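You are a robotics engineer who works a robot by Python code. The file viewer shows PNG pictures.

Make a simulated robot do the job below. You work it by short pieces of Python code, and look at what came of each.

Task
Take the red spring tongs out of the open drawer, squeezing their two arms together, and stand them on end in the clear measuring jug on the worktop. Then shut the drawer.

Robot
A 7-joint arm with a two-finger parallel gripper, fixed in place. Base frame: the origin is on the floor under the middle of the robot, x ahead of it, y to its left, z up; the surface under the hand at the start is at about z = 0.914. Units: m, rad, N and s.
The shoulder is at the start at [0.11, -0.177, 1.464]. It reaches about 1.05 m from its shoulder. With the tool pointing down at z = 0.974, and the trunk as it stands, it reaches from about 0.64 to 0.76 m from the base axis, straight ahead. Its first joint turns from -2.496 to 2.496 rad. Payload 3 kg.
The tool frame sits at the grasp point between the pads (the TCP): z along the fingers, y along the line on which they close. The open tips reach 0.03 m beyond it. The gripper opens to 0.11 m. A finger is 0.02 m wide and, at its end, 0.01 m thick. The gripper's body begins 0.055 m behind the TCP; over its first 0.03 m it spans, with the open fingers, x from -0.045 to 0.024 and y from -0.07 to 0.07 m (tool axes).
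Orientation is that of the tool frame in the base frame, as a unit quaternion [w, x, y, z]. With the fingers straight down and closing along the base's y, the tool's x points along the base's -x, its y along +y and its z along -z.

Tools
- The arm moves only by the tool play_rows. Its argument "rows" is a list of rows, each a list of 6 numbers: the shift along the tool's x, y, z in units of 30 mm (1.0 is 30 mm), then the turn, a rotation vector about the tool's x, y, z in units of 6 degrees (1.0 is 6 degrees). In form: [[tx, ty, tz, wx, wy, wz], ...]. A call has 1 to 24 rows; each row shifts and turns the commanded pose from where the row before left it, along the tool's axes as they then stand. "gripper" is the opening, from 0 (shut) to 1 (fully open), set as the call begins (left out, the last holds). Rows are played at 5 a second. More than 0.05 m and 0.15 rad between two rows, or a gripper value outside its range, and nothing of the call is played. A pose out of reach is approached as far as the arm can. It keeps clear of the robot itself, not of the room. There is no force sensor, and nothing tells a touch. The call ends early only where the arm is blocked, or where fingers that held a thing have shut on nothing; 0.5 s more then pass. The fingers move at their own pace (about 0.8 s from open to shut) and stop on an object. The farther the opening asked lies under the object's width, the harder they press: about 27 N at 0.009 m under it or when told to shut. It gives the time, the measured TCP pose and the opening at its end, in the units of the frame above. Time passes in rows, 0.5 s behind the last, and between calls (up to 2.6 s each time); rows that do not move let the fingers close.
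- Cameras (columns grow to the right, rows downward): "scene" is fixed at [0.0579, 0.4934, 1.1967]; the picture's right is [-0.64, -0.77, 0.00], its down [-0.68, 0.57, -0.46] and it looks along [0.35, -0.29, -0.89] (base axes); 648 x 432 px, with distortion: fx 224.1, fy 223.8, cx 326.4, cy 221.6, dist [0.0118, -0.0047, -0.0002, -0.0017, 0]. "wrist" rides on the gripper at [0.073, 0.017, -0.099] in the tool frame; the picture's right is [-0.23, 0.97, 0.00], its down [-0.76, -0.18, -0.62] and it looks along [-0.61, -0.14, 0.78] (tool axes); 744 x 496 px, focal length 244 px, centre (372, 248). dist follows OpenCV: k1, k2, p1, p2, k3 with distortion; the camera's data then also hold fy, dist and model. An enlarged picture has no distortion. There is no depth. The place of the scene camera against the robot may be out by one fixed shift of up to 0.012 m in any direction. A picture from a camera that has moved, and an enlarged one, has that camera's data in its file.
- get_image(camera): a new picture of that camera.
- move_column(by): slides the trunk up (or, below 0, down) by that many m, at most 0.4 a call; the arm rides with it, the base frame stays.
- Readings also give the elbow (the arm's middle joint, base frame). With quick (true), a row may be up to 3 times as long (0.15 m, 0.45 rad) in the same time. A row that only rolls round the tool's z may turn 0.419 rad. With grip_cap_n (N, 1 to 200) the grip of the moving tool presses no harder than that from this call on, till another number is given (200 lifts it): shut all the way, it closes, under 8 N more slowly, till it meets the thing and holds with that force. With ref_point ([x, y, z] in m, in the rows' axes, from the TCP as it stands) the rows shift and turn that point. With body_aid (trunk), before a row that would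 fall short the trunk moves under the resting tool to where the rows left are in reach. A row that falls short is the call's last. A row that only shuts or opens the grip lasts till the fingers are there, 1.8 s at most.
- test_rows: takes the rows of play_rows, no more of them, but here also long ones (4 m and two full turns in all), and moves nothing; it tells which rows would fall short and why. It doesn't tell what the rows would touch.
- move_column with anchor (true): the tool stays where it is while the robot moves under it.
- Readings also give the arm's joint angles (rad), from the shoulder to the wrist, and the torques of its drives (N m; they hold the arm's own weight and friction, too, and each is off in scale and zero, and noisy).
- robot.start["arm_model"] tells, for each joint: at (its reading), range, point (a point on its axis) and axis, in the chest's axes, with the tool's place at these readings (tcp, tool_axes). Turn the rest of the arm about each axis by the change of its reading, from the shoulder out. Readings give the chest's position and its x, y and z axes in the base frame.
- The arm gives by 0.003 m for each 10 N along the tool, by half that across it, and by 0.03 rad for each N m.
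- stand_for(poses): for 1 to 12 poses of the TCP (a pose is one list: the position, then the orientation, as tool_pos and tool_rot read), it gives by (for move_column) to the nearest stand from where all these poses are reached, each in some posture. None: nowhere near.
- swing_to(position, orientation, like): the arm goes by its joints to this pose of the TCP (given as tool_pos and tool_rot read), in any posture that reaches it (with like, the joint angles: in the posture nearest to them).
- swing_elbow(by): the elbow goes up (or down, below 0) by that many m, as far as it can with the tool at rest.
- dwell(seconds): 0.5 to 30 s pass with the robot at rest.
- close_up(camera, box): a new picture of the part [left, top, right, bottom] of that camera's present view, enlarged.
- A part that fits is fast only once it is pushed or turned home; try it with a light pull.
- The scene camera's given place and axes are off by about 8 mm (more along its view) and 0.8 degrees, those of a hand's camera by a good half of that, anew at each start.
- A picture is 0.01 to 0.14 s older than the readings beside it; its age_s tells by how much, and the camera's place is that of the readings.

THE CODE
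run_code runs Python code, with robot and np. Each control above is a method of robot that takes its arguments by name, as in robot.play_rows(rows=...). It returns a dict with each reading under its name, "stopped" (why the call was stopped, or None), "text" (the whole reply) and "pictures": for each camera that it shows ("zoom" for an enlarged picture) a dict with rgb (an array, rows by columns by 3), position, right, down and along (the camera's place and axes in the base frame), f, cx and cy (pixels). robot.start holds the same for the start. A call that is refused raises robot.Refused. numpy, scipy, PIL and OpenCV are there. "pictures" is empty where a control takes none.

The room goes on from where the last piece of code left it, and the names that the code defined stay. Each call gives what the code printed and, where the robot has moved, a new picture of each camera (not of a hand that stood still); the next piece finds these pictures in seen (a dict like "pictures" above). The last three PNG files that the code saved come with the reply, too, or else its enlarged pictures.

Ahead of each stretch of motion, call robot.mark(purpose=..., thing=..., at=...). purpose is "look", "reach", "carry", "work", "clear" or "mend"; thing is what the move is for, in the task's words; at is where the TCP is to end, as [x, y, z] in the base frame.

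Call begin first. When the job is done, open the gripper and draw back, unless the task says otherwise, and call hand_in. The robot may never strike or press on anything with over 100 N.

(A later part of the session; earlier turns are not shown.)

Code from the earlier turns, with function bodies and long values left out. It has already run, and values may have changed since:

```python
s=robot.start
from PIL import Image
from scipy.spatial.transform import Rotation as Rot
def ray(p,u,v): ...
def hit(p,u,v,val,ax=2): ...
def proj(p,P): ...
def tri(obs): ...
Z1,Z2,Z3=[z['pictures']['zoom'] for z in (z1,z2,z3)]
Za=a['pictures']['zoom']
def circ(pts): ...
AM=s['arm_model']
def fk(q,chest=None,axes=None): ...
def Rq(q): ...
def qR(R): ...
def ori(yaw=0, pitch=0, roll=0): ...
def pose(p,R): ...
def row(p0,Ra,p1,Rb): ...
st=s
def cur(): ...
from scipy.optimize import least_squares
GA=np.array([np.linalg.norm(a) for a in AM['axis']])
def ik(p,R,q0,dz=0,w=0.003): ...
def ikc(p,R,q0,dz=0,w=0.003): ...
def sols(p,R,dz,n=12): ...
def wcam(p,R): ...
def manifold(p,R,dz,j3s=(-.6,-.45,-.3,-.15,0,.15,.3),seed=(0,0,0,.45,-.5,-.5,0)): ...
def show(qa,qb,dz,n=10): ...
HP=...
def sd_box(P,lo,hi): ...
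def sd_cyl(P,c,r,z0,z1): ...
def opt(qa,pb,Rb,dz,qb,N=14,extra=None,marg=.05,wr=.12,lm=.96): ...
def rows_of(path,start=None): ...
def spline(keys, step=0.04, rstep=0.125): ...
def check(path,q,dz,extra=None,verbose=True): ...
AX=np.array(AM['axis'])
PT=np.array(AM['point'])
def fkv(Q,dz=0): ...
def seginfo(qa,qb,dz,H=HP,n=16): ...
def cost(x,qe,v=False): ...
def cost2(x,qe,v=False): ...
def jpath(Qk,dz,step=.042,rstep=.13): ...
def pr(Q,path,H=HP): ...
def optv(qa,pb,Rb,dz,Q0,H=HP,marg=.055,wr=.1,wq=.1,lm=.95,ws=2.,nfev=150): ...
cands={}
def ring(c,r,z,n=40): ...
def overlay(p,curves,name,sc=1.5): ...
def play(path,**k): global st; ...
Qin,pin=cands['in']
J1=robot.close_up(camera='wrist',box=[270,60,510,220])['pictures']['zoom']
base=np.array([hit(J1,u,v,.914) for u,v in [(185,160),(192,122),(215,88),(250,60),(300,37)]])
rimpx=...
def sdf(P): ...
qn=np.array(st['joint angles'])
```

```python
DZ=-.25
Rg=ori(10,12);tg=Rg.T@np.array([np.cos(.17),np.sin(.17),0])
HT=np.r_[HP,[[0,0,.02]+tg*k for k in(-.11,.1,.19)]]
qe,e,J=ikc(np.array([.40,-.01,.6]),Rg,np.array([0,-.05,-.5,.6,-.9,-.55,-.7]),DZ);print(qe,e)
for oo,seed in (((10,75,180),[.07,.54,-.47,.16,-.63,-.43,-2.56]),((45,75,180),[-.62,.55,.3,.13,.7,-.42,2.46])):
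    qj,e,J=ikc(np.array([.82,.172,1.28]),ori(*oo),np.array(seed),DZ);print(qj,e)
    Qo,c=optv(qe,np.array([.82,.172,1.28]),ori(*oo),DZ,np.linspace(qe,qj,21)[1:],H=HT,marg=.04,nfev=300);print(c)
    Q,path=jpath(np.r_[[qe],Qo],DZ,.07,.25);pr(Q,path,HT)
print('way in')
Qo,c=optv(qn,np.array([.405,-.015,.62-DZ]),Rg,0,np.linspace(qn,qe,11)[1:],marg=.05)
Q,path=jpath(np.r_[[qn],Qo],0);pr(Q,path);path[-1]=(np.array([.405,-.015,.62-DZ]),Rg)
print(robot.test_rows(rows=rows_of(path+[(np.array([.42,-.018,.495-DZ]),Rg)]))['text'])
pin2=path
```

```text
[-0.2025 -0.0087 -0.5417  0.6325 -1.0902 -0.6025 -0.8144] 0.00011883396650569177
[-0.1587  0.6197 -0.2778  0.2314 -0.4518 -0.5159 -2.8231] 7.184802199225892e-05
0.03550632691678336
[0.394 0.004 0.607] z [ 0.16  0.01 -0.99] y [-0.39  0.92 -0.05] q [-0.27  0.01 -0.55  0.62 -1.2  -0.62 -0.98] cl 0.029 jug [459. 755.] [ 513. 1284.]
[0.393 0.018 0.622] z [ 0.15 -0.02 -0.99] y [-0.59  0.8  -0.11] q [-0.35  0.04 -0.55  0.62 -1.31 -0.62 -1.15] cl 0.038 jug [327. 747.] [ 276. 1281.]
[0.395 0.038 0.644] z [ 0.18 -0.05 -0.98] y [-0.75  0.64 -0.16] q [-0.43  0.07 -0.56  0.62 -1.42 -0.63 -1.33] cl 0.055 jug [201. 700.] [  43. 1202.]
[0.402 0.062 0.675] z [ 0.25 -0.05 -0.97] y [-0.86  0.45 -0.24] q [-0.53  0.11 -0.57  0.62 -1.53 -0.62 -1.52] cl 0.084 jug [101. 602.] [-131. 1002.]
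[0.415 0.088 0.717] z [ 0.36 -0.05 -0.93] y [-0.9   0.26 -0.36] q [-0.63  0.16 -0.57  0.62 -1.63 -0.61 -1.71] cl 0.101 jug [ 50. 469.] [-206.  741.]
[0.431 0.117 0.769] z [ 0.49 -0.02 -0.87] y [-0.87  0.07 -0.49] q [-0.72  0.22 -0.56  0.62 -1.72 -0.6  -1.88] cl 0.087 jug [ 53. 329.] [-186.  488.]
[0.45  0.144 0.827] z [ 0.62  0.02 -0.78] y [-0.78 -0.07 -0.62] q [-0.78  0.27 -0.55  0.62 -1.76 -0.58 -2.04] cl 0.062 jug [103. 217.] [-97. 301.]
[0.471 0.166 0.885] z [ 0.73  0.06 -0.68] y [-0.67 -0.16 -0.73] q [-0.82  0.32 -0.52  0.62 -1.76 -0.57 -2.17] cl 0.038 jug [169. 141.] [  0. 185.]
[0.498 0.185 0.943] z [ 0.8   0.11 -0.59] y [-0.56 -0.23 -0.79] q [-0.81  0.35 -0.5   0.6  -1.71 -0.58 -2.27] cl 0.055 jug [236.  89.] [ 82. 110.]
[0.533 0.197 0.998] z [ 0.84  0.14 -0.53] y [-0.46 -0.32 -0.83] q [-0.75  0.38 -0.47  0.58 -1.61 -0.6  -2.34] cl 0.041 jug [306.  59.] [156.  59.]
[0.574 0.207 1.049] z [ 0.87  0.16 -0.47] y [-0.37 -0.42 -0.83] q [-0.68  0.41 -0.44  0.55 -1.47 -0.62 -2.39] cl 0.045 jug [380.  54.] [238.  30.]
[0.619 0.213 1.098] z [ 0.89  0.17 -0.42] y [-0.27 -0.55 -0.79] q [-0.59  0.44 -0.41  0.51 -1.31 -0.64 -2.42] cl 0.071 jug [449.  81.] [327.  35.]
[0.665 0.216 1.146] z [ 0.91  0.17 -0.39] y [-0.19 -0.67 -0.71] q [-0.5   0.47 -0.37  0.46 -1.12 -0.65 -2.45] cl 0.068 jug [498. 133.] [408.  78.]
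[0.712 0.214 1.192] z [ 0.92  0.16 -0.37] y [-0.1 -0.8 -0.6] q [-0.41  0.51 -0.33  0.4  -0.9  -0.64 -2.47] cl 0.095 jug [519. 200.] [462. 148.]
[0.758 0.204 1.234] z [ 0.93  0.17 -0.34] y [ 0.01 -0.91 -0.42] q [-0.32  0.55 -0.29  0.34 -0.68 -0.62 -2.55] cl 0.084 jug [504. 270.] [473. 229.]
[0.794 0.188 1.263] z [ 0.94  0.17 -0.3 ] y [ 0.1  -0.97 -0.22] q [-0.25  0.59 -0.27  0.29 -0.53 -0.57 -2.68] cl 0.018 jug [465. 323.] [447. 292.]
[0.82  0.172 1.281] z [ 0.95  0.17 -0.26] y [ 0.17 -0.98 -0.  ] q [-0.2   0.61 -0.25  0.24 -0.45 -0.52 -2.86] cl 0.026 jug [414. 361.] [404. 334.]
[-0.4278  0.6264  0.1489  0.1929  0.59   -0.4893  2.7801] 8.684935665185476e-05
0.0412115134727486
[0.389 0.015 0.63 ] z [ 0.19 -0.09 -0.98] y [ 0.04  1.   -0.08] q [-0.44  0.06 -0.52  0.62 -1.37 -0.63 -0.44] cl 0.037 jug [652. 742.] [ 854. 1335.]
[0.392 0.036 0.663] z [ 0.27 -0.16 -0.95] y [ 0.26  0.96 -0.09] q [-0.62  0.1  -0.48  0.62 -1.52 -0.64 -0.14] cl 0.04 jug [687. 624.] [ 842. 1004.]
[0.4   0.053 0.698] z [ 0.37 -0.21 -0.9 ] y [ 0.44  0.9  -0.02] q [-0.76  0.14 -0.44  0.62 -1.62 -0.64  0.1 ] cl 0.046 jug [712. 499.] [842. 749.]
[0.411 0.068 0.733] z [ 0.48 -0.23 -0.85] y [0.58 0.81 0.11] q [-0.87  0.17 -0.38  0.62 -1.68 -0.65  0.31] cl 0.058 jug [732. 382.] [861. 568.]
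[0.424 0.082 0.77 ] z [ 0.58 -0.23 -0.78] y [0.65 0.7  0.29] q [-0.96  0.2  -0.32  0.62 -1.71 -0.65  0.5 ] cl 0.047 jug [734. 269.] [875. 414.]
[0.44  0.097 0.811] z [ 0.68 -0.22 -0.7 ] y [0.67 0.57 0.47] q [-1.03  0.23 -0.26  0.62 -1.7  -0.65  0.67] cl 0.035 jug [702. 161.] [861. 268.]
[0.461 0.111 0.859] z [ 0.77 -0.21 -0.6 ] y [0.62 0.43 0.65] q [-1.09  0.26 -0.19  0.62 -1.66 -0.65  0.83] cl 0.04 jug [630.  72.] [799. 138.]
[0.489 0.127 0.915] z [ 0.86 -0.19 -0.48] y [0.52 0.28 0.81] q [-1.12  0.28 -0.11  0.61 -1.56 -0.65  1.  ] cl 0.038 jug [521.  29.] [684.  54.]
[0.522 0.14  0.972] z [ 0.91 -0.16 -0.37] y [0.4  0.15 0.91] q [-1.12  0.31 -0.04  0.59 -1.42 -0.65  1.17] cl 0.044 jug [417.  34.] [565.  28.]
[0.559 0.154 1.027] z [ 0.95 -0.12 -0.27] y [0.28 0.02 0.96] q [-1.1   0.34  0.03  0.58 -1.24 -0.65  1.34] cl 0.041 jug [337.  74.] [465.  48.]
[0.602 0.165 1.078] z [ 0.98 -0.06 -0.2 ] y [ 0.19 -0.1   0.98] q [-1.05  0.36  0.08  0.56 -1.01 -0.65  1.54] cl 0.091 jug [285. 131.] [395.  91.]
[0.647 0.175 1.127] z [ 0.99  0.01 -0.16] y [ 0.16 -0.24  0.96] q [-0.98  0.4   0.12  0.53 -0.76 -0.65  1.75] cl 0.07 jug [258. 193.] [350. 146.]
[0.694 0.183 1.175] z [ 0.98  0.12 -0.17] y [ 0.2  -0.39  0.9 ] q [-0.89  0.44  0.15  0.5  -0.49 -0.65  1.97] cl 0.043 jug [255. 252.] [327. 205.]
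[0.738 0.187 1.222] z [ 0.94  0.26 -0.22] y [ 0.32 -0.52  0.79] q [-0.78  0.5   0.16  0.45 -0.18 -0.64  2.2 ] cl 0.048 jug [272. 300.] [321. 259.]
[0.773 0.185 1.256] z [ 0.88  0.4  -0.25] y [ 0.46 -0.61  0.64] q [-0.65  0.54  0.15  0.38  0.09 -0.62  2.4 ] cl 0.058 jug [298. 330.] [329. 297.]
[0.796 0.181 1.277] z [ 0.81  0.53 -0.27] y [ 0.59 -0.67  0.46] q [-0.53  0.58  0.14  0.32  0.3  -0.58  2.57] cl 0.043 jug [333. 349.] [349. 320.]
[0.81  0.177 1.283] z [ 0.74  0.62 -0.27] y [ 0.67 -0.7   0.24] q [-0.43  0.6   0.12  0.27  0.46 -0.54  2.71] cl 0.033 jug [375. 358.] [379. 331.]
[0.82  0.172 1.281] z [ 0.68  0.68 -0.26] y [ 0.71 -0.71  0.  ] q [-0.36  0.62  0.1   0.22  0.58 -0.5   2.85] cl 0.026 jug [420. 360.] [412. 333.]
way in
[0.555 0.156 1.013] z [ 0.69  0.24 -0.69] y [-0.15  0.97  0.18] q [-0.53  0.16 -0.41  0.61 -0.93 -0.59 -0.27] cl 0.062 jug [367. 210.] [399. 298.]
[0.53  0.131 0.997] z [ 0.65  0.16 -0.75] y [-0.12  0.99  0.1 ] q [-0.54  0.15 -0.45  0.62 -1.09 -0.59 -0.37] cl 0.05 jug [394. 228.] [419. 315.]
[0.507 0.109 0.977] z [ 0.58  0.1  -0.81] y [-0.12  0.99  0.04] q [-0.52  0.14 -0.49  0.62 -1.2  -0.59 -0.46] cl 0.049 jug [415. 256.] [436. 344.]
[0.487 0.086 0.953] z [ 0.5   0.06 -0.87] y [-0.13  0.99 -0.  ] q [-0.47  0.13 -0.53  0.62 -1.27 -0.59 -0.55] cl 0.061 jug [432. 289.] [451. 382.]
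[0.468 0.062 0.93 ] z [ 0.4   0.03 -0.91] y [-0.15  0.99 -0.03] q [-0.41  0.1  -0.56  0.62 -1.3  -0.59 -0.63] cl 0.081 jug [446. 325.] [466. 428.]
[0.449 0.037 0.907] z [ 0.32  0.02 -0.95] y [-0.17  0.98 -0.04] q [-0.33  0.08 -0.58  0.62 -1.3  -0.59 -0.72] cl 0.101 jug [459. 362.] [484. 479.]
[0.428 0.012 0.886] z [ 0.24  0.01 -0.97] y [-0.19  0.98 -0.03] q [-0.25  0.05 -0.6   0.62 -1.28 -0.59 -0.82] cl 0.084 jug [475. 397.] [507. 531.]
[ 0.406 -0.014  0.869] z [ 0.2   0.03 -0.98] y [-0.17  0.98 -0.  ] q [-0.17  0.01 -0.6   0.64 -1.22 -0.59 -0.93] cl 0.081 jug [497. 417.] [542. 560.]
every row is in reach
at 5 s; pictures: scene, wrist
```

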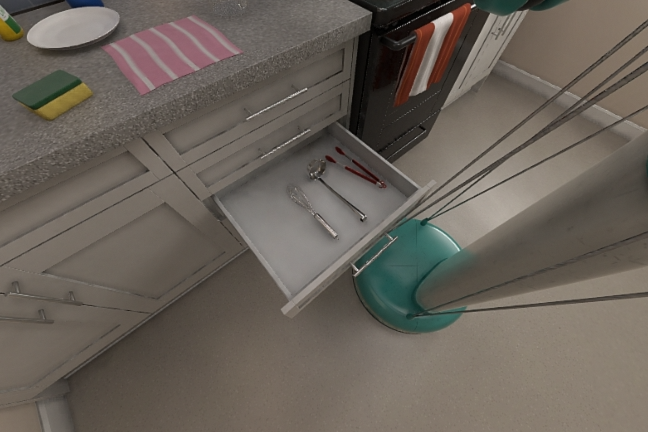

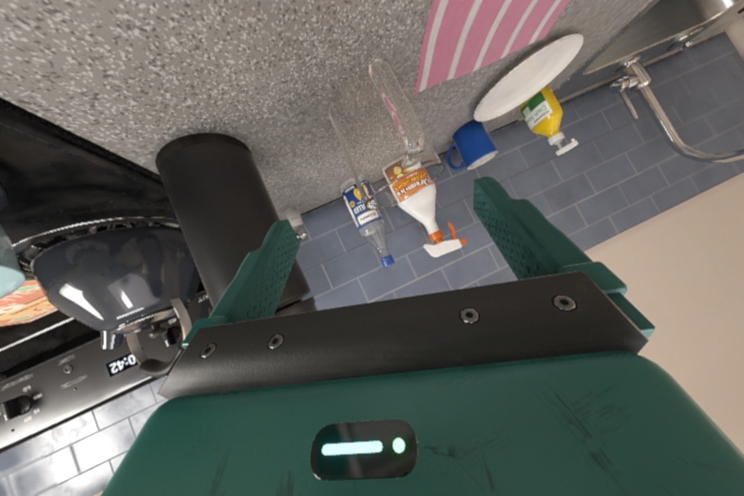

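```python
P,Rr,J=fk(qn,st['chest position'],st['chest axes']);print(P,cur()[0],Rot.from_matrix(Rr@cur()[1].T).as_rotvec());print(J,st['elbow'])
print(np.linalg.norm(np.diff(np.r_[PT,[AM['tcp']]],axis=0),axis=1))
# model at zero angles
P,Rr,J=fk(np.zeros(7),[0,0,0],np.eye(3));print(P,Rr,J)
```

```text
[0.5812 0.1802 1.0286] [0.6313 0.0851 1.1277] [-0.0014  0.0037  0.0028]
[[ 0.1089 -0.1752  1.4647]
 [ 0.1989 -0.1269  1.3105]
 [ 0.232  -0.07    1.2039]
 [ 0.2538  0.1394  1.0525]
 [ 0.289   0.1217  1.1043]
 [ 0.4432  0.1173  1.1511]
 [ 0.4857  0.1367  1.1134]] [0.2974, 0.0545, 1.1328]
[0.185  0.1253 0.2593 0.0651 0.1612 0.06   0.135 ]
[ 0.1402 -0.1414 -0.828 ] [[-1.      0.0001  0.0019]
 [ 0.0001  1.     -0.0022]
 [-0.0019 -0.0022 -1.    ]] [[ 0.1071 -0.1739  0.0857]
 [ 0.2096 -0.1742 -0.0683]
 [ 0.2098 -0.14   -0.1888]
 [ 0.2448 -0.1405 -0.4457]
 [ 0.245  -0.1407 -0.5109]
 [ 0.1398 -0.141  -0.633 ]
 [ 0.14   -0.1411 -0.693 ]]
at 5 s; pictures: none, as the robot has not moved
```

```python
NH=[1,3,2,4,1,3,1]
# unit axes at zero angles
Rr=np.eye(3);A0=[]
for i in range(7):
    A0.append(Rr@AX[i]/GA[i]);Rr=Rr@Rot.from_rotvec(-AX[i]*AM['at'][i]).as_matrix()
A0=np.array(A0);RT0=Rr@np.array(AM['tool_axes']).T;print(A0.round(3));DN=A0[0]
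def chain(Q,par):
    n=len(Q);R=np.tile(np.eye(3),(n,1,1));p=np.tile(PT[0],(n,1));J=[];k=0
    for i in range(7):
        Ri=Rot.from_rotvec(np.outer(Q[:,i],A0[i])).as_matrix();hs=[]
        for h in range(NH[i]):
            if i>0: p=p+R@DN*(par[i-1] if h==0 else par[7+[1,2,3,5].index(i)])
            hs.append(p);R=R@Ri
        J.append(np.mean(hs,0))
    return p+R@DN*par[6],R@RT0,np.stack(J,1)
LOG=[s,st]
def resid(par):
    P,Rr,J=chain(np.array([AM['at']]),par);r=[(J[0]-PT).ravel(),P[0]-AM['tcp']]
    for d in LOG:
        P,Rr,J=chain(np.array([d['joint angles']]),par);C=np.array(d['chest axes']).T;c=np.array(d['chest position'])
        r+=[c+C@P[0]-d['tool_pos'],c+C@J[0,3]-d['elbow']]
    return np.concatenate(r)
r=least_squares(resid,np.r_[[.1]*7,[.05]*4]);PAR=r.x;print(PAR,np.abs(r.fun).max(),r.fun[-12:])
```

```text
[[ 0.002 -0.002 -1.   ]
 [-0.    -1.     0.002]
 [-1.     0.    -0.002]
 [-0.    -1.     0.002]
 [ 0.002 -0.002 -1.   ]
 [-0.    -1.     0.002]
 [ 0.002 -0.002 -1.   ]]
[ 0.0524  0.0108  0.0484 -0.0252  0.0642  0.0443  0.1246  0.0857  0.1039
  0.0938  0.0683] 0.06791738495176237 [ 0.0169 -0.0033  0.0131 -0.0422 -0.0093 -0.0209 -0.0124  0.0679 -0.0165
 -0.0457 -0.0192 -0.009 ]
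at 5 s; pictures: none, as the robot has not moved
```

```python
def chain(Q,par,NH=NH,allh=False):
    n=len(Q);R=np.tile(np.eye(3),(n,1,1));p=np.tile(PT[0],(n,1));J=[];k=0;HH=[]
    for i in range(7):
        Ri=Rot.from_rotvec(np.outer(Q[:,i]*round(GA[i])/NH[i],A0[i])).as_matrix();hs=[]
        for h in range(NH[i]):
            if i>0: p=p+R@DN*par[k];k+=1
            hs.append(p);R=R@Ri
        J.append(np.mean(hs,0));HH+=hs
    return p+R@DN*par[k],R@RT0,np.stack(HH if allh else J,1)
U=AX/GA[:,None]
def resid(par):
    P,Rr,J=chain(np.array([AM['at']]),par);d=J[0]-PT;d-=U*(d*U).sum(1)[:,None];r=[d.ravel(),P[0]-AM['tcp']]
    for d in LOG:
        P,Rr,J=chain(np.array([d['joint angles']]),par);C=np.array(d['chest axes']).T;c=np.array(d['chest position'])
        r+=[c+C@P[0]-d['tool_pos']]
    return np.concatenate(r+[.01*(par-.07)])
r=least_squares(resid,np.full(15,.07));PAR=r.x;print(PAR,PAR.sum(),r.fun[:30].reshape(-1,3))
for d in LOG:
    P,Rr,J=chain(np.array([d['joint angles']]),PAR,allh=True);print(J[0]+d['chest position'],d['elbow'])
```

```text
[-0.2309  0.8513 -0.7554  0.3909  0.0799  0.6333 -0.9079  0.1561  0.8581
 -0.2907 -0.301   0.6064 -0.4635  0.2005  0.1973] 1.0244852719943667 [[ 0.      0.      0.    ]
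 [-0.0006  0.0012  0.0006]
 [-0.0206  0.0125 -0.0081]
 [-0.007   0.0026  0.0065]
 [ 0.0005 -0.0077  0.0012]
 [-0.0007 -0.0001  0.0012]
 [ 0.0025 -0.0073  0.    ]
 [ 0.0025 -0.0074 -0.0019]
 [ 0.0005 -0.0041  0.0007]
 [-0.0023  0.0007 -0.0002]]
[[ 0.1103 -0.1773  1.4648]
 [ 0.1098 -0.1768  1.6957]
 [ 0.3327 -0.6442  1.02  ]
 [ 0.0196  0.014   1.2186]
 [ 0.175  -0.3132  1.3654]
 [ 0.2403 -0.3518  1.3909]
 [ 0.8647 -0.3392  1.4955]
 [-0.0139 -0.3845  1.2713]
 [ 0.1331 -0.3721  1.3223]
 [ 0.9126 -0.279   1.6689]
 [ 0.6603 -0.3187  1.53  ]
 [ 0.3991 -0.3598  1.3861]
 [ 0.9877 -0.2699  1.2711]
 [ 0.6954 -0.3127  1.6283]
 [ 0.696  -0.3138  1.4277]] [0.4808, -0.3383, 1.4285]
[[ 0.1088 -0.1752  1.4649]
 [ 0.1083 -0.1747  1.6958]
 [ 0.2308 -0.1112  0.8558]
 [ 0.0178 -0.2241  1.5717]
 [ 0.1791 -0.1379  1.2262]
 [ 0.196  -0.096   1.1603]
 [ 0.1842  0.3839  0.7472]
 [-0.1995 -0.4002  0.9969]
 [-0.0876 -0.2958  1.0278]
 [ 0.5656 -0.089   1.5444]
 [ 0.4084 -0.0103  1.3129]
 [ 0.2457  0.0712  1.0731]
 [ 0.8009  0.0272  1.3131]
 [ 0.3473 -0.0425  1.3779]
 [ 0.4894  0.0221  1.252 ]] [0.2974, 0.0545, 1.1328]
at 5 s; pictures: none, as the robot has not moved
```

```python
def chain(Q,par):
    n=len(Q);R=np.tile(np.eye(3),(n,1,1));p=np.tile(PT[0],(n,1));HH=[]
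    for i in range(7):
        Ri=Rot.from_rotvec(np.outer(Q[:,i],A0[i])).as_matrix()
        for h in range(NH[i]):
            if i>0: p=p+R@DN*(par[i-1] if h==0 else par[7])
            HH.append(p);R=R@Ri
    return p+R@DN*par[6],R@RT0,np.stack(HH,1)
LAST=np.cumsum(NH)-1
def resid(par):
    P,Rr,J=chain(np.array([AM['at']]),par);r=[(J[0,LAST]-PT).ravel(),P[0]-AM['tcp']]
    for d in LOG:
        P,Rr,J=chain(np.array([d['joint angles']]),par);C=np.array(d['chest axes']).T;c=np.array(d['chest position'])
        r+=[.2*(c+C@P[0]-d['tool_pos']),.2*(c+C@J[0,LAST[3]]-d['elbow'])]
    return np.concatenate(r)
r=least_squares(resid,np.full(8,.07));PAR=r.x;print(PAR,np.abs(r.fun).max(),5*r.fun[-12:])
print(chain(np.array([qn]),PAR)[2][0]+st['chest position'])
```

```text
[0.085  0.0652 0.065  0.0652 0.0592 0.0601 0.1351 0.0652] 0.0006362087502115422 [-0.0019  0.0032  0.0025  0.0006 -0.0011  0.0004 -0.0026  0.0019 -0.0009
  0.0023 -0.0018  0.0012]
[[ 0.1088 -0.1752  1.4649]
 [ 0.109  -0.1754  1.3799]
 [ 0.1183 -0.1705  1.3156]
 [ 0.1367 -0.1608  1.2538]
 [ 0.1636 -0.1464  1.1962]
 [ 0.1774 -0.1122  1.1425]
 [ 0.1762 -0.063   1.1001]
 [ 0.2037 -0.0067  1.0822]
 [ 0.2504  0.0369  1.0951]
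 [ 0.3     0.0526  1.1343]
 [ 0.3353  0.0349  1.1862]
 [ 0.3673  0.0189  1.2333]
 [ 0.4269  0.0142  1.2591]
 [ 0.4907  0.024   1.25  ]
 [ 0.5332  0.0433  1.2123]]
at 5 s; pictures: none, as the robot has not moved
```

```python
CH0=np.array([0.0017,-0.0013,1.3792]);CC=np.array(st['chest axes']).T
def fkv(Q,dz=0):
    P,Rr,J=chain(np.asarray(Q,float),PAR);ch=CH0+[0,0,dz]
    return ch+P@CC.T,CC@Rr,(ch+J@CC.T)[:,[0,3,5,9,6,7,8,10,11,12,13]]
def fk(q,chest=None,axes=None):
    P,Rr,J=fkv([q],0 if chest is None else chest[2]-CH0[2]);return P[0],Rr[0],J[0]
for P,o,dz in [([.42,-.018,.495],(10,12),-.2),([.42,-.018,.495],(10,12),-.3),([.41,-.015,.62],(10,12),-.2),([.41,-.015,.62],(10,12),-.3)]:
    print(P,o,dz);manifold(np.array(P),ori(*o),dz,j3s=(-.6,-.45,-.3,0))
for P,o,dz in [([.82,.17,1.29],(10,75,180),-.25),([.85,.18,1.12],(25,65,180),-.25),([.85,.18,1.12],(10,65,180),-.25),([.85,.18,1.12],(45,65,180),-.25),([.82,.17,1.29],(25,75,180),-.15)]:
    print(P,o,dz,robot.stand_for(poses=[pose(P,ori(*o))])['text'])
    for q,J in sols(P,ori(*o),dz,16): print('   ',q.round(2),'el',J[3].round(2))
```

```text
[0.42, -0.018, 0.495] (10, 12) -0.2
    0.0 [ 0.22 -0.13 -0.6   0.41 -1.06 -0.34 -0.52] el [0.19 0.03 0.83]
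    0.0 [-0.05 -0.08 -0.45  0.45 -0.8  -0.42 -0.31] el [ 0.16 -0.    0.79]
    0.0 [-0.25 -0.07 -0.3   0.47 -0.57 -0.47 -0.1 ] el [ 0.16 -0.04  0.76]
    0.0 [-0.53 -0.06 -0.    0.49 -0.07 -0.52  0.35] el [ 0.18 -0.13  0.73]
[0.42, -0.018, 0.495] (10, 12) -0.3
    0.0 [-0.33 -0.06 -0.6   0.55 -1.08 -0.48 -0.43] el [0.16 0.02 0.75]
    0.0 [-0.43 -0.05 -0.45  0.57 -0.87 -0.55 -0.28] el [ 0.15 -0.    0.72]
    0.0 [-0.5  -0.06 -0.3   0.58 -0.64 -0.6  -0.1 ] el [ 0.16 -0.04  0.69]
    0.0 [-0.53 -0.07 -0.    0.59 -0.08 -0.66  0.32] el [ 0.19 -0.13  0.66]
[0.41, -0.015, 0.62] (10, 12) -0.2
    0.0 [-0.48 -0.04 -0.6   0.59 -1.12 -0.51 -0.41] el [0.15 0.03 0.86]
    0.0 [-0.56 -0.05 -0.45  0.6  -0.92 -0.58 -0.27] el [ 0.15 -0.    0.83]
    0.0 [-0.6  -0.06 -0.3   0.61 -0.68 -0.63 -0.09] el [ 0.15 -0.04  0.8 ]
    0.004 [-0.56 -0.07 -0.    0.62 -0.09 -0.68  0.34] el [ 0.18 -0.13  0.77]
[0.41, -0.015, 0.62] (10, 12) -0.3
    0.014 [-0.69  0.06 -0.6   0.65 -1.46 -0.6  -0.49] el [0.17 0.06 0.82]
    0.017 [-0.73  0.05 -0.45  0.65 -1.27 -0.68 -0.39] el [0.18 0.04 0.78]
    0.038 [-0.81 -0.   -0.31  0.65 -1.   -0.68 -0.14] el [ 0.16 -0.    0.73]
    0.07 [-0.61 -0.06 -0.    0.65 -0.17 -0.68  0.33] el [ 0.19 -0.12  0.68]
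[0.82, 0.17, 1.29] (10, 75, 180) -0.25 by: 0.0
    [-0.17  0.58 -0.28  0.22 -0.51 -0.46 -2.78] el [0.48 0.04 1.19]
    [-0.32  0.57 -0.19  0.24  2.65  0.47  0.28] el [0.48 0.05 1.18]
[0.85, 0.18, 1.12] (25, 65, 180) -0.25 by: -0.1
    [ 0.03  0.49 -0.36  0.22  2.86  0.42  0.14] el [ 0.51 -0.01  1.09]
    [-1.04  0.51  0.42  0.19  0.25 -0.4   2.97] el [0.48 0.04 1.1 ]
    [ 0.14  0.51 -0.42  0.19 -0.28 -0.4  -2.94] el [ 0.51 -0.02  1.1 ]
[0.85, 0.18, 1.12] (10, 65, 180) -0.25 by: -0.1
    [-0.04  0.51 -0.38  0.19 -0.59 -0.43 -2.69] el [0.5  0.03 1.1 ]
    [-1.24  0.59  0.46  0.1   2.86  0.31  0.1 ] el [0.44 0.1  1.14]
    [-0.15  0.5  -0.31  0.22  2.57  0.44  0.38] el [0.49 0.04 1.09]
[0.85, 0.18, 1.12] (45, 65, 180) -0.25 by: -0.1
    [-0.8   0.52  0.35  0.18  0.65 -0.44  2.63] el [ 0.52 -0.01  1.1 ]
    [-0.69  0.5   0.29  0.21 -2.51  0.45 -0.44] el [ 0.53 -0.02  1.09]
[0.82, 0.17, 1.29] (25, 75, 180) -0.15 by: 0.0
    [ 0.03  0.47 -0.41  0.29  2.77  0.43  0.07] el [0.49 0.   1.19]
    [ 0.15  0.48 -0.48  0.26 -0.4  -0.41 -3.  ] el [ 0.49 -0.01  1.2 ]
    [-0.95  0.47  0.41  0.29 -2.81  0.43 -0.04] el [0.48 0.02 1.19]
    [-1.12  0.49  0.5   0.24  0.36 -0.4   3.  ] el [0.46 0.03 1.2 ]
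at 5 s; pictures: scene, wrist
```

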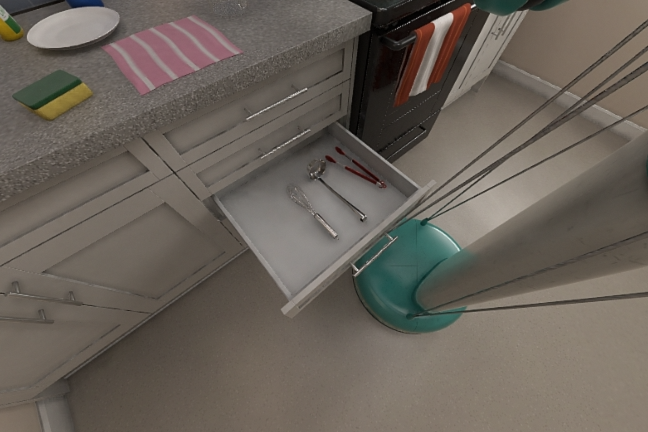

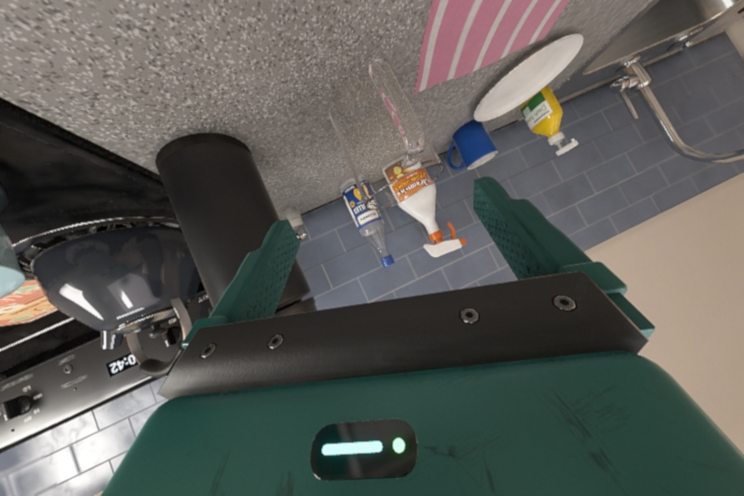

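```python
def sdf(P):
    return np.min([sd_box(P,[.57,-2,.87],[2,2,.92]),sd_box(P,[.62,-2,0],[2,2,.9]),sd_box(P,[.585,.12,.6],[2,.33,.9]),sd_box(P,[.48,-.9,.55],[2,-.13,.86]),sd_box(P,[.53,-.9,0],[2,-.105,.93]),sd_cyl(P,[.827,-.05],.055,.9,1.21),sd_cyl(P,[.72,-.23],.13,.9,1.06),sd_cyl(P,[.836,.177],.06,.9,1.06),sd_box(P,[.735,.17,.9],[.8,.2,1.05]),sd_box(P,[.17,-.1,.4],[.65,.55,.545]),sd_cyl(P,[0,0],.05,0,2)],0)
pp=np.array([.41,-.015,.61])
qe,e,J=ikc(pp,Rg,np.array([-.6,-.05,-.5,.6,-.9,-.55,-.4]),DZ);print(qe,e)
Qo,c=optv(qn,pp-[0,0,DZ],Rg,0,np.linspace(qn,qe,13)[1:],marg=.05,lm=.97)
Q,path=jpath(np.r_[[qn],Qo],0);pr(Q,path);path[-1]=(pp-[0,0,DZ],Rg)
print(robot.test_rows(rows=rows_of(path+[(np.array([.42,-.018,.495-DZ]),Rg)]))['text'])
pin2=path
for oo,seed in (((10,75,180),[.07,.54,-.47,.16,-.63,-.43,-2.56]),):
    qj,e,J=ikc(np.array([.82,.172,1.29]),ori(*oo),np.array(seed),DZ);print(qj,e)
    Qo,c=optv(qe,np.array([.82,.172,1.29]),ori(*oo),DZ,np.linspace(qe,qj,21)[1:],H=HT,marg=.04,nfev=300);print(c)
    Q,path=jpath(np.r_[[qe],Qo],DZ,.09,.3);pr(Q,path,HT)
    tp=pin2[1::2]+[pin2[-1]]+[(P-[0,0,DZ],Rr) for P,Rr in path];print(len(tp))
    print(robot.test_rows(rows=rows_of(tp))['text'])
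```

```text
[-0.6553 -0.0181 -0.4917  0.6342 -1.0824 -0.6046 -0.3496] 0.00010769985711069355
[0.605 0.077 1.096] z [ 0.7   0.25 -0.67] y [-0.16  0.97  0.18] q [-0.58  0.14 -0.31  0.61 -0.76 -0.6  -0.12] cl 0.127 jug [393. 132.] [431. 225.]
[0.581 0.066 1.065] z [ 0.69  0.17 -0.71] y [-0.14  0.99  0.1 ] q [-0.66  0.11 -0.25  0.62 -0.78 -0.61 -0.07] cl 0.117 jug [419. 161.] [448. 253.]
[0.556 0.056 1.034] z [ 0.67  0.09 -0.74] y [-0.12  0.99  0.01] q [-0.73  0.08 -0.2   0.63 -0.79 -0.62 -0.01] cl 0.091 jug [439. 191.] [460. 282.]
[0.532 0.045 1.003] z [ 0.65  0.03 -0.76] y [-0.12  0.99 -0.07] q [-0.79  0.05 -0.15  0.63 -0.79 -0.63  0.04] cl 0.062 jug [452. 222.] [466. 312.]
[0.51  0.034 0.971] z [ 0.63 -0.02 -0.78] y [-0.13  0.98 -0.14] q [-0.83  0.02 -0.13  0.63 -0.78 -0.64  0.08] cl 0.049 jug [458. 253.] [466. 343.]
[0.49  0.023 0.938] z [ 0.59 -0.04 -0.81] y [-0.16  0.97 -0.17] q [-0.83 -0.01 -0.11  0.63 -0.73 -0.64  0.1 ] cl 0.053 jug [459. 286.] [465. 378.]
[0.47  0.012 0.904] z [ 0.52 -0.05 -0.85] y [-0.2   0.96 -0.18] q [-0.81 -0.03 -0.11  0.63 -0.67 -0.64  0.1 ] cl 0.066 jug [459. 322.] [465. 419.]
[0.447 0.    0.877] z [ 0.42 -0.03 -0.91] y [-0.22  0.97 -0.14] q [-0.77 -0.04 -0.13  0.63 -0.61 -0.66  0.08] cl 0.071 jug [464. 362.] [477. 472.]
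[ 0.428 -0.008  0.864] z [ 0.31 -0.   -0.95] y [-0.21  0.98 -0.07] q [-0.71 -0.05 -0.15  0.64 -0.56 -0.68  0.05] cl 0.07 jug [479. 394.] [504. 521.]
[ 0.411 -0.015  0.858] z [ 0.21  0.04 -0.98] y [-0.17  0.98 -0.  ] q [-0.66 -0.05 -0.18  0.65 -0.54 -0.71  0.03] cl 0.078 jug [500. 422.] [546. 569.]
every row is in reach
[-0.1793  0.5832 -0.2779  0.2146 -0.5104 -0.4639 -2.7796] 6.175033032526353e-05
0.0727483238372219
[ 0.423 -0.003  0.614] z [ 0.31 -0.02 -0.95] y [-0.39  0.91 -0.14] q [-0.76 -0.04 -0.27  0.63 -0.79 -0.65 -0.28] cl 0.018 jug [432. 633.] [442. 917.]
[0.439 0.031 0.626] z [ 0.39  0.04 -0.92] y [-0.6   0.76 -0.22] q [-0.79 -0.04 -0.15  0.63 -0.57 -0.65 -0.34] cl -0.007 jug [316. 558.] [281. 762.]
[0.443 0.062 0.634] z [ 0.42  0.12 -0.9 ] y [-0.78  0.55 -0.29] q [-0.8  -0.03 -0.09  0.63 -0.4  -0.65 -0.5 ] cl 0.03 jug [205. 527.] [128. 728.]
[0.453 0.108 0.66 ] z [ 0.43  0.25 -0.87] y [-0.88  0.32 -0.34] q [-0.78 -0.01 -0.04  0.62 -0.2  -0.65 -0.65] cl 0.069 jug [ 87. 474.] [-38. 686.]
[0.463 0.168 0.714] z [ 0.42  0.41 -0.81] y [-0.9   0.12 -0.41] q [-0.77  0.03 -0.02  0.62 -0.03 -0.65 -0.8 ] cl 0.055 jug [-58. 382.] [-247.  617.]
[0.47  0.22  0.784] z [ 0.46  0.52 -0.72] y [-0.84 -0.   -0.54] q [-0.82  0.07 -0.01  0.62  0.01 -0.65 -0.91] cl 0.051 jug [-188.  205.] [-455.  444.]
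[0.477 0.255 0.863] z [ 0.63  0.5  -0.6 ] y [-0.69 -0.01 -0.73] q [-0.99  0.12  0.05  0.62 -0.19 -0.65 -0.96] cl 0.033 jug [-68. -13.] [-304.  134.]
[0.498 0.258 0.937] z [ 0.82  0.34 -0.46] y [-0.52  0.11 -0.84] q [-1.17  0.17  0.09  0.59 -0.54 -0.64 -0.96] cl 0.049 jug [182.   3.] [53. 92.]
[0.535 0.237 1.007] z [ 0.93  0.14 -0.33] y [-0.35  0.13 -0.93] q [-1.22  0.22  0.11  0.55 -0.81 -0.62 -1.05] cl 0.035 jug [332.  40.] [223. 101.]
[0.578 0.217 1.072] z [ 0.97  0.   -0.24] y [-0.24 -0.09 -0.97] q [-1.18  0.28  0.11  0.5  -0.93 -0.59 -1.34] cl 0.087 jug [437.  78.] [319. 101.]
[0.634 0.207 1.138] z [ 0.97  0.03 -0.22] y [-0.21 -0.22 -0.95] q [-1.03  0.34  0.05  0.47 -0.87 -0.57 -1.58] cl 0.088 jug [515.  95.] [390. 102.]
[0.687 0.208 1.2  ] z [ 0.97  0.11 -0.23] y [-0.16 -0.43 -0.89] q [-0.83  0.41 -0.04  0.42 -0.78 -0.55 -1.86] cl 0.094 jug [583. 139.] [472. 117.]
[0.724 0.204 1.24 ] z [ 0.96  0.14 -0.22] y [-0.07 -0.67 -0.74] q [-0.67  0.46 -0.11  0.38 -0.73 -0.53 -2.14] cl 0.132 jug [582. 222.] [510. 183.]
[0.755 0.194 1.268] z [ 0.96  0.16 -0.22] y [ 0.02 -0.85 -0.53] q [-0.52  0.5  -0.17  0.34 -0.68 -0.51 -2.39] cl 0.092 jug [539. 291.] [498. 252.]
[0.783 0.183 1.285] z [ 0.96  0.16 -0.22] y [ 0.1  -0.96 -0.27] q [-0.37  0.53 -0.22  0.29 -0.63 -0.49 -2.62] cl 0.041 jug [479. 337.] [458. 303.]
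[0.819 0.172 1.29 ] z [ 0.95  0.17 -0.26] y [ 0.17 -0.98  0.  ] q [-0.24  0.57 -0.25  0.23 -0.51 -0.47 -2.81] cl 0.035 jug [414. 362.] [404. 336.]
22
every row is in reach
at 5 s; pictures: scene, wrist
```

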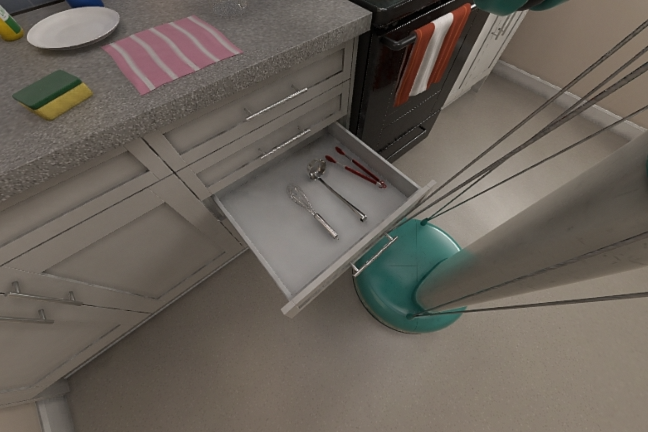

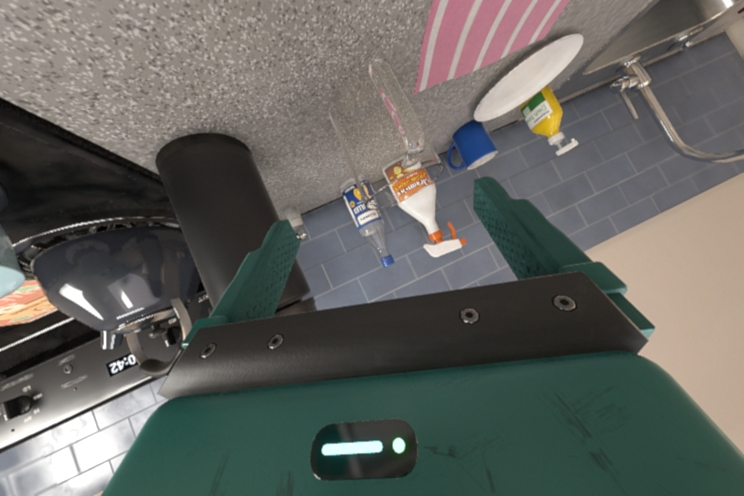

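```python
play(pin2,gripper=.6)
W2=robot.get_image(camera='wrist')['pictures']['wrist']
T2=robot.close_up(camera='wrist',box=[240,0,480,160])['pictures']['zoom']
if st['stopped'] is None and np.linalg.norm(cur()[0]-pin2[-1][0])<.02:
    st=robot.move_column(by=DZ);print(st['text'])
    T3=robot.close_up(camera='wrist',box=[192,10,552,250])['pictures']['zoom']
    S3=robot.close_up(camera='scene',box=[290,70,470,200])['pictures']['zoom']
```

```text
time_s: 8.3
tool_pos: [0.4161, -0.0204, 0.8622]
tool_rot: [0.103, -0.086, 0.991, 0.01]
finger_gap: 0.0662
joint angles: [-0.627, -0.014, -0.503, 0.632, -1.105, -0.602, -0.38]
joint torques: [-0.17, 10.27, -1.92, 1.33, 0.15, 0.26, -0.05]
elbow: [0.1558, 0.0165, 1.0565]
joints allow a turn about the tool's z of: [3.491, -2.793]
trunk travel left (down, up): [-0.771, 0.119]
chest position: [0.0009, -0.0008, 1.3791]
chest axes: [[1.0, 0.0, -0.0007], [0.0, 1.0, 0.0007], [0.0007, -0.0007, 1.0]]
time_s: 11.7
tool_pos: [0.4158, -0.0212, 0.6125]
tool_rot: [0.103, -0.086, 0.991, 0.01]
finger_gap: 0.0662
joint angles: [-0.628, -0.014, -0.504, 0.634, -1.108, -0.602, -0.384]
joint torques: [0.86, 10.35, -2.58, 1.33, 0.22, 0.08, 0.05]
elbow: [0.1584, 0.0164, 0.8108]
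trunk travel left (down, up): [-0.521, 0.369]
chest position: [0.001, -0.0001, 1.1299]
chest axes: [[1.0, 0.0, -0.0006], [0.0, 1.0, 0.0007], [0.0006, -0.0007, 1.0]]
at 12 s; pictures: scene, wrist, 052_zoom.png, 054_zoom.png, 055_zoom.png
```

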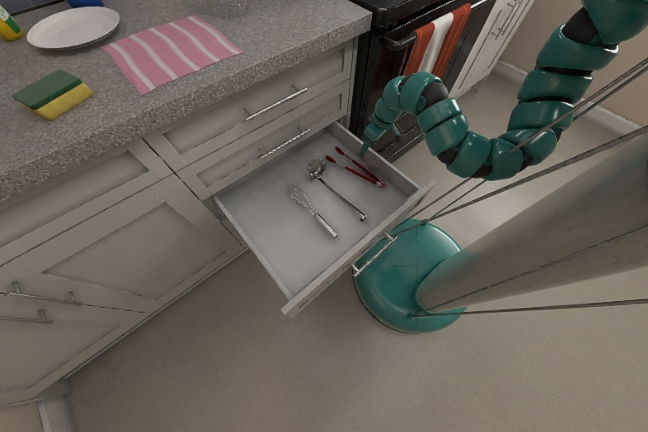

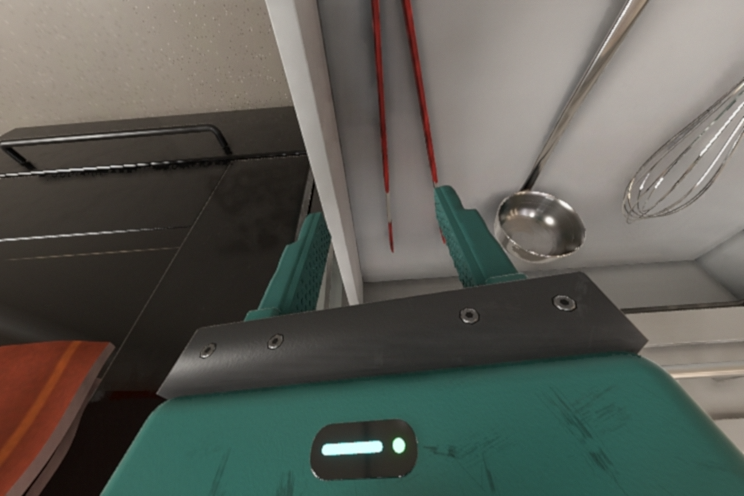

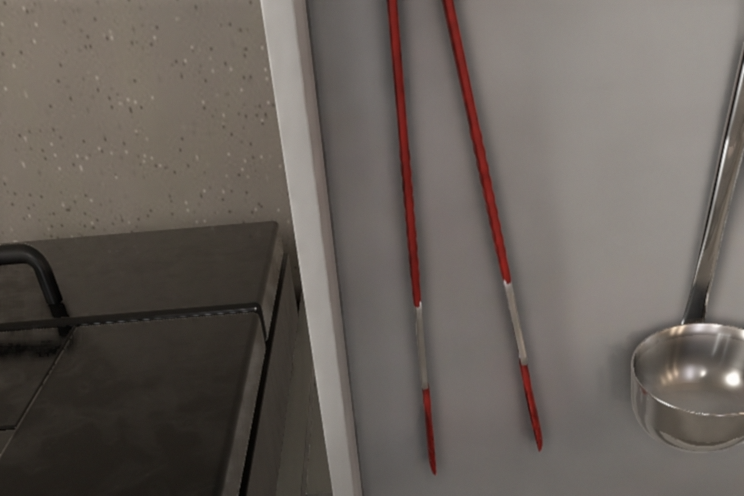

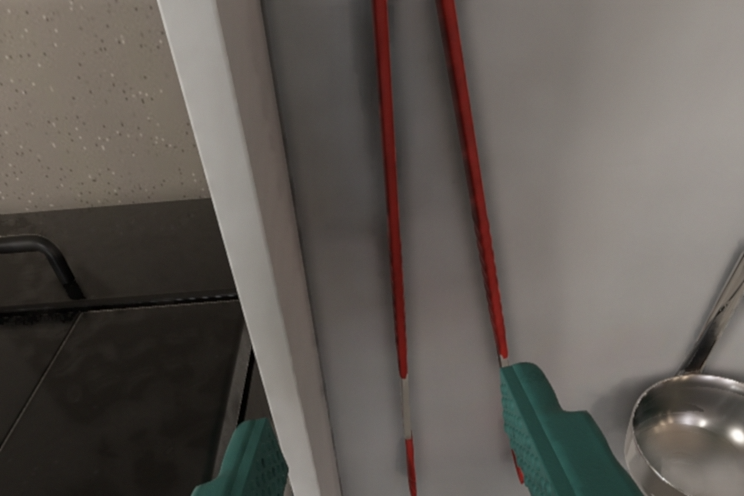

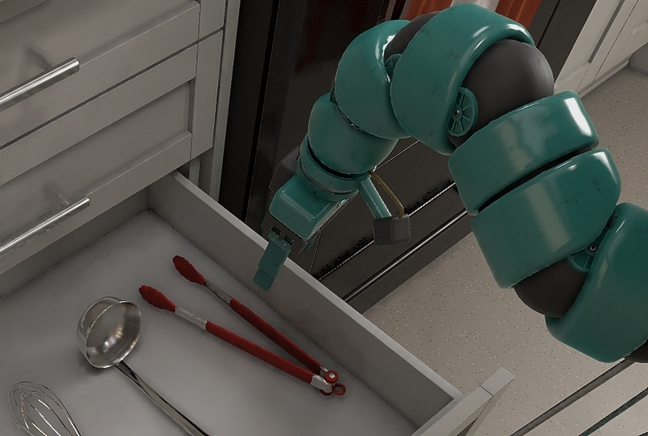

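```python
W3=seen['wrist']
for nm,o in dict(rgrip=[(Z1,285,211),(T2,417,305),(T3,403,377)],lgrip=[(Z1,246,249),(T2,508,283),(T3,504,357)],rneck=[(Z1,243,185),(T2,426,390),(T3,409,438)],rtip=[(Z1,191,148),(T2,434,474),(W3,392.5,252)],ltip=[(Z1,136,197),(T2,540,450),(T3,522,484)],corner=[(Z1,153,68),(W3,363,283)]).items():
    print(nm,*tri(o), 'wrist only',tri(o[1:])[0] if len(o)>2 else '')
def plane(p,a,b):
    o,d1=ray(p,*a);_,d2=ray(p,*b);n=np.cross(d1,d2);n/=np.linalg.norm(n);return n,n@o
def line_at(pls,x):
    A=np.array([n[1:] for n,d in pls]);b=np.array([d-n[0]*x for n,d in pls]);return np.r_[x,np.linalg.lstsq(A,b,rcond=None)[0]]
L=dict(wall_in=[plane(Z1,(190,10),(640,372)),plane(T3,(216,0),(318,490))],
 wall_out=[plane(Z1,(200,8),(647,357)),plane(T3,(158,0),(282,450))],
 floor=[plane(Z1,(153,68),(586,420)),plane(T3,(263,0),(341,490))],
 rtop=[plane(Z1,(285,211),(431,321)),plane(T3,(381,0),(403,377))],
 ltop=[plane(Z1,(246,249),(416,334)),plane(T3,(449,0),(504,357))])
for k,v in L.items(): print(k,line_at(v,.36),line_at(v,.42),line_at(v,.5))
print('hinge top',hit(Z1,444,337,.49),'ring',hit(Z1,467,362,.475))
print('left arm lower edge',hit(Z1,330,311,line_at(L['ltop'],.42)[1],1),hit(Z1,333,293,line_at(L['ltop'],.42)[1],1))
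# fingertip check in both cameras
p,R=cur()
for sg in(1,-1):
    for xx in(-.01,.01):
        P=p+R@[xx,sg*.033,.03];print(sg,xx,proj(S3,P),proj(S3,p+R@[xx,sg*.043,.03]),proj(T3,P))
```

```text
rgrip [ 0.4781 -0.0021  0.4983] [0.007701686656616275, 0.004047705108974716, 0.003915948910579001] wrist only [ 0.4745 -0.0025  0.4969]
lgrip [0.4702 0.0455 0.4987] [0.006836508939939642, 0.003445867536058491, 0.0037292479768512065] wrist only [0.4682 0.0457 0.495 ]
rneck [0.524  0.0011 0.4924] [0.00582170012210526, 0.003153492523813716, 0.002934265790887261] wrist only [0.5213 0.0011 0.491 ]
rtip [0.5796 0.0051 0.4908] [0.006261368348170831, 0.005135853271832202, 0.0014481352253168022] wrist only [0.5707 0.0041 0.4963]
ltip [0.5672 0.0719 0.4931] [0.0055359772764208785, 0.004866608673286856, 0.0008994428382095193] wrist only [0.559  0.0693 0.4987]
corner [ 0.6924 -0.0454  0.4675] [0.0028593022945722344, 0.0028593022945722153] wrist only 
wall_in [ 0.36   -0.0441  0.558 ] [ 0.42   -0.0441  0.5578] [ 0.5    -0.0442  0.5576]
wall_out [ 0.36   -0.055   0.5579] [ 0.42   -0.0549  0.557 ] [ 0.5    -0.0548  0.5558]
floor [ 0.36   -0.0435  0.4828] [ 0.42   -0.0435  0.4812] [ 0.5    -0.0435  0.4791]
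rtop [ 0.36   -0.0085  0.504 ] [ 0.42   -0.0059  0.502 ] [ 0.5    -0.0023  0.4993]
ltop [0.36   0.0137 0.5054] [0.42   0.0305 0.5037] [0.5    0.0528 0.5015]
hinge top [ 0.3311 -0.0168  0.49  ] ring [ 0.3105 -0.0242  0.475 ]
left arm lower edge [0.4005 0.0305 0.4905] [0.4013 0.0305 0.5101]
1 -0.01 [267.1947 281.6417] [261.6963 286.9713] [486.6268 424.3523]
1 0.01 [281.4012 293.2879] [275.9499 298.682 ] [480.007  362.3107]
-1 -0.01 [302.3294 247.5863] [307.4841 242.5899] [275.4383 465.4065]
-1 0.01 [316.2318 258.8229] [321.3415 253.7668] [251.8011 410.7579]
at 12 s; pictures: none, as the robot has not moved
```

```python
F1=robot.close_up(camera='wrist',box=[285,150,471,274])['pictures']['zoom']
F2=robot.close_up(camera='scene',box=[315,110,423,182])['pictures']['zoom']
Image.fromarray(W2['rgb']).resize((1116,744),Image.BICUBIC).save('w2.png')
Image.fromarray(F1['rgb']).save('f1.png')
Image.fromarray(F2['rgb'][100:320,200:420]).resize((880,880),Image.BICUBIC).save('f2.png')
```

```text
at 12 s; pictures: w2.png, f1.png, f2.png
```

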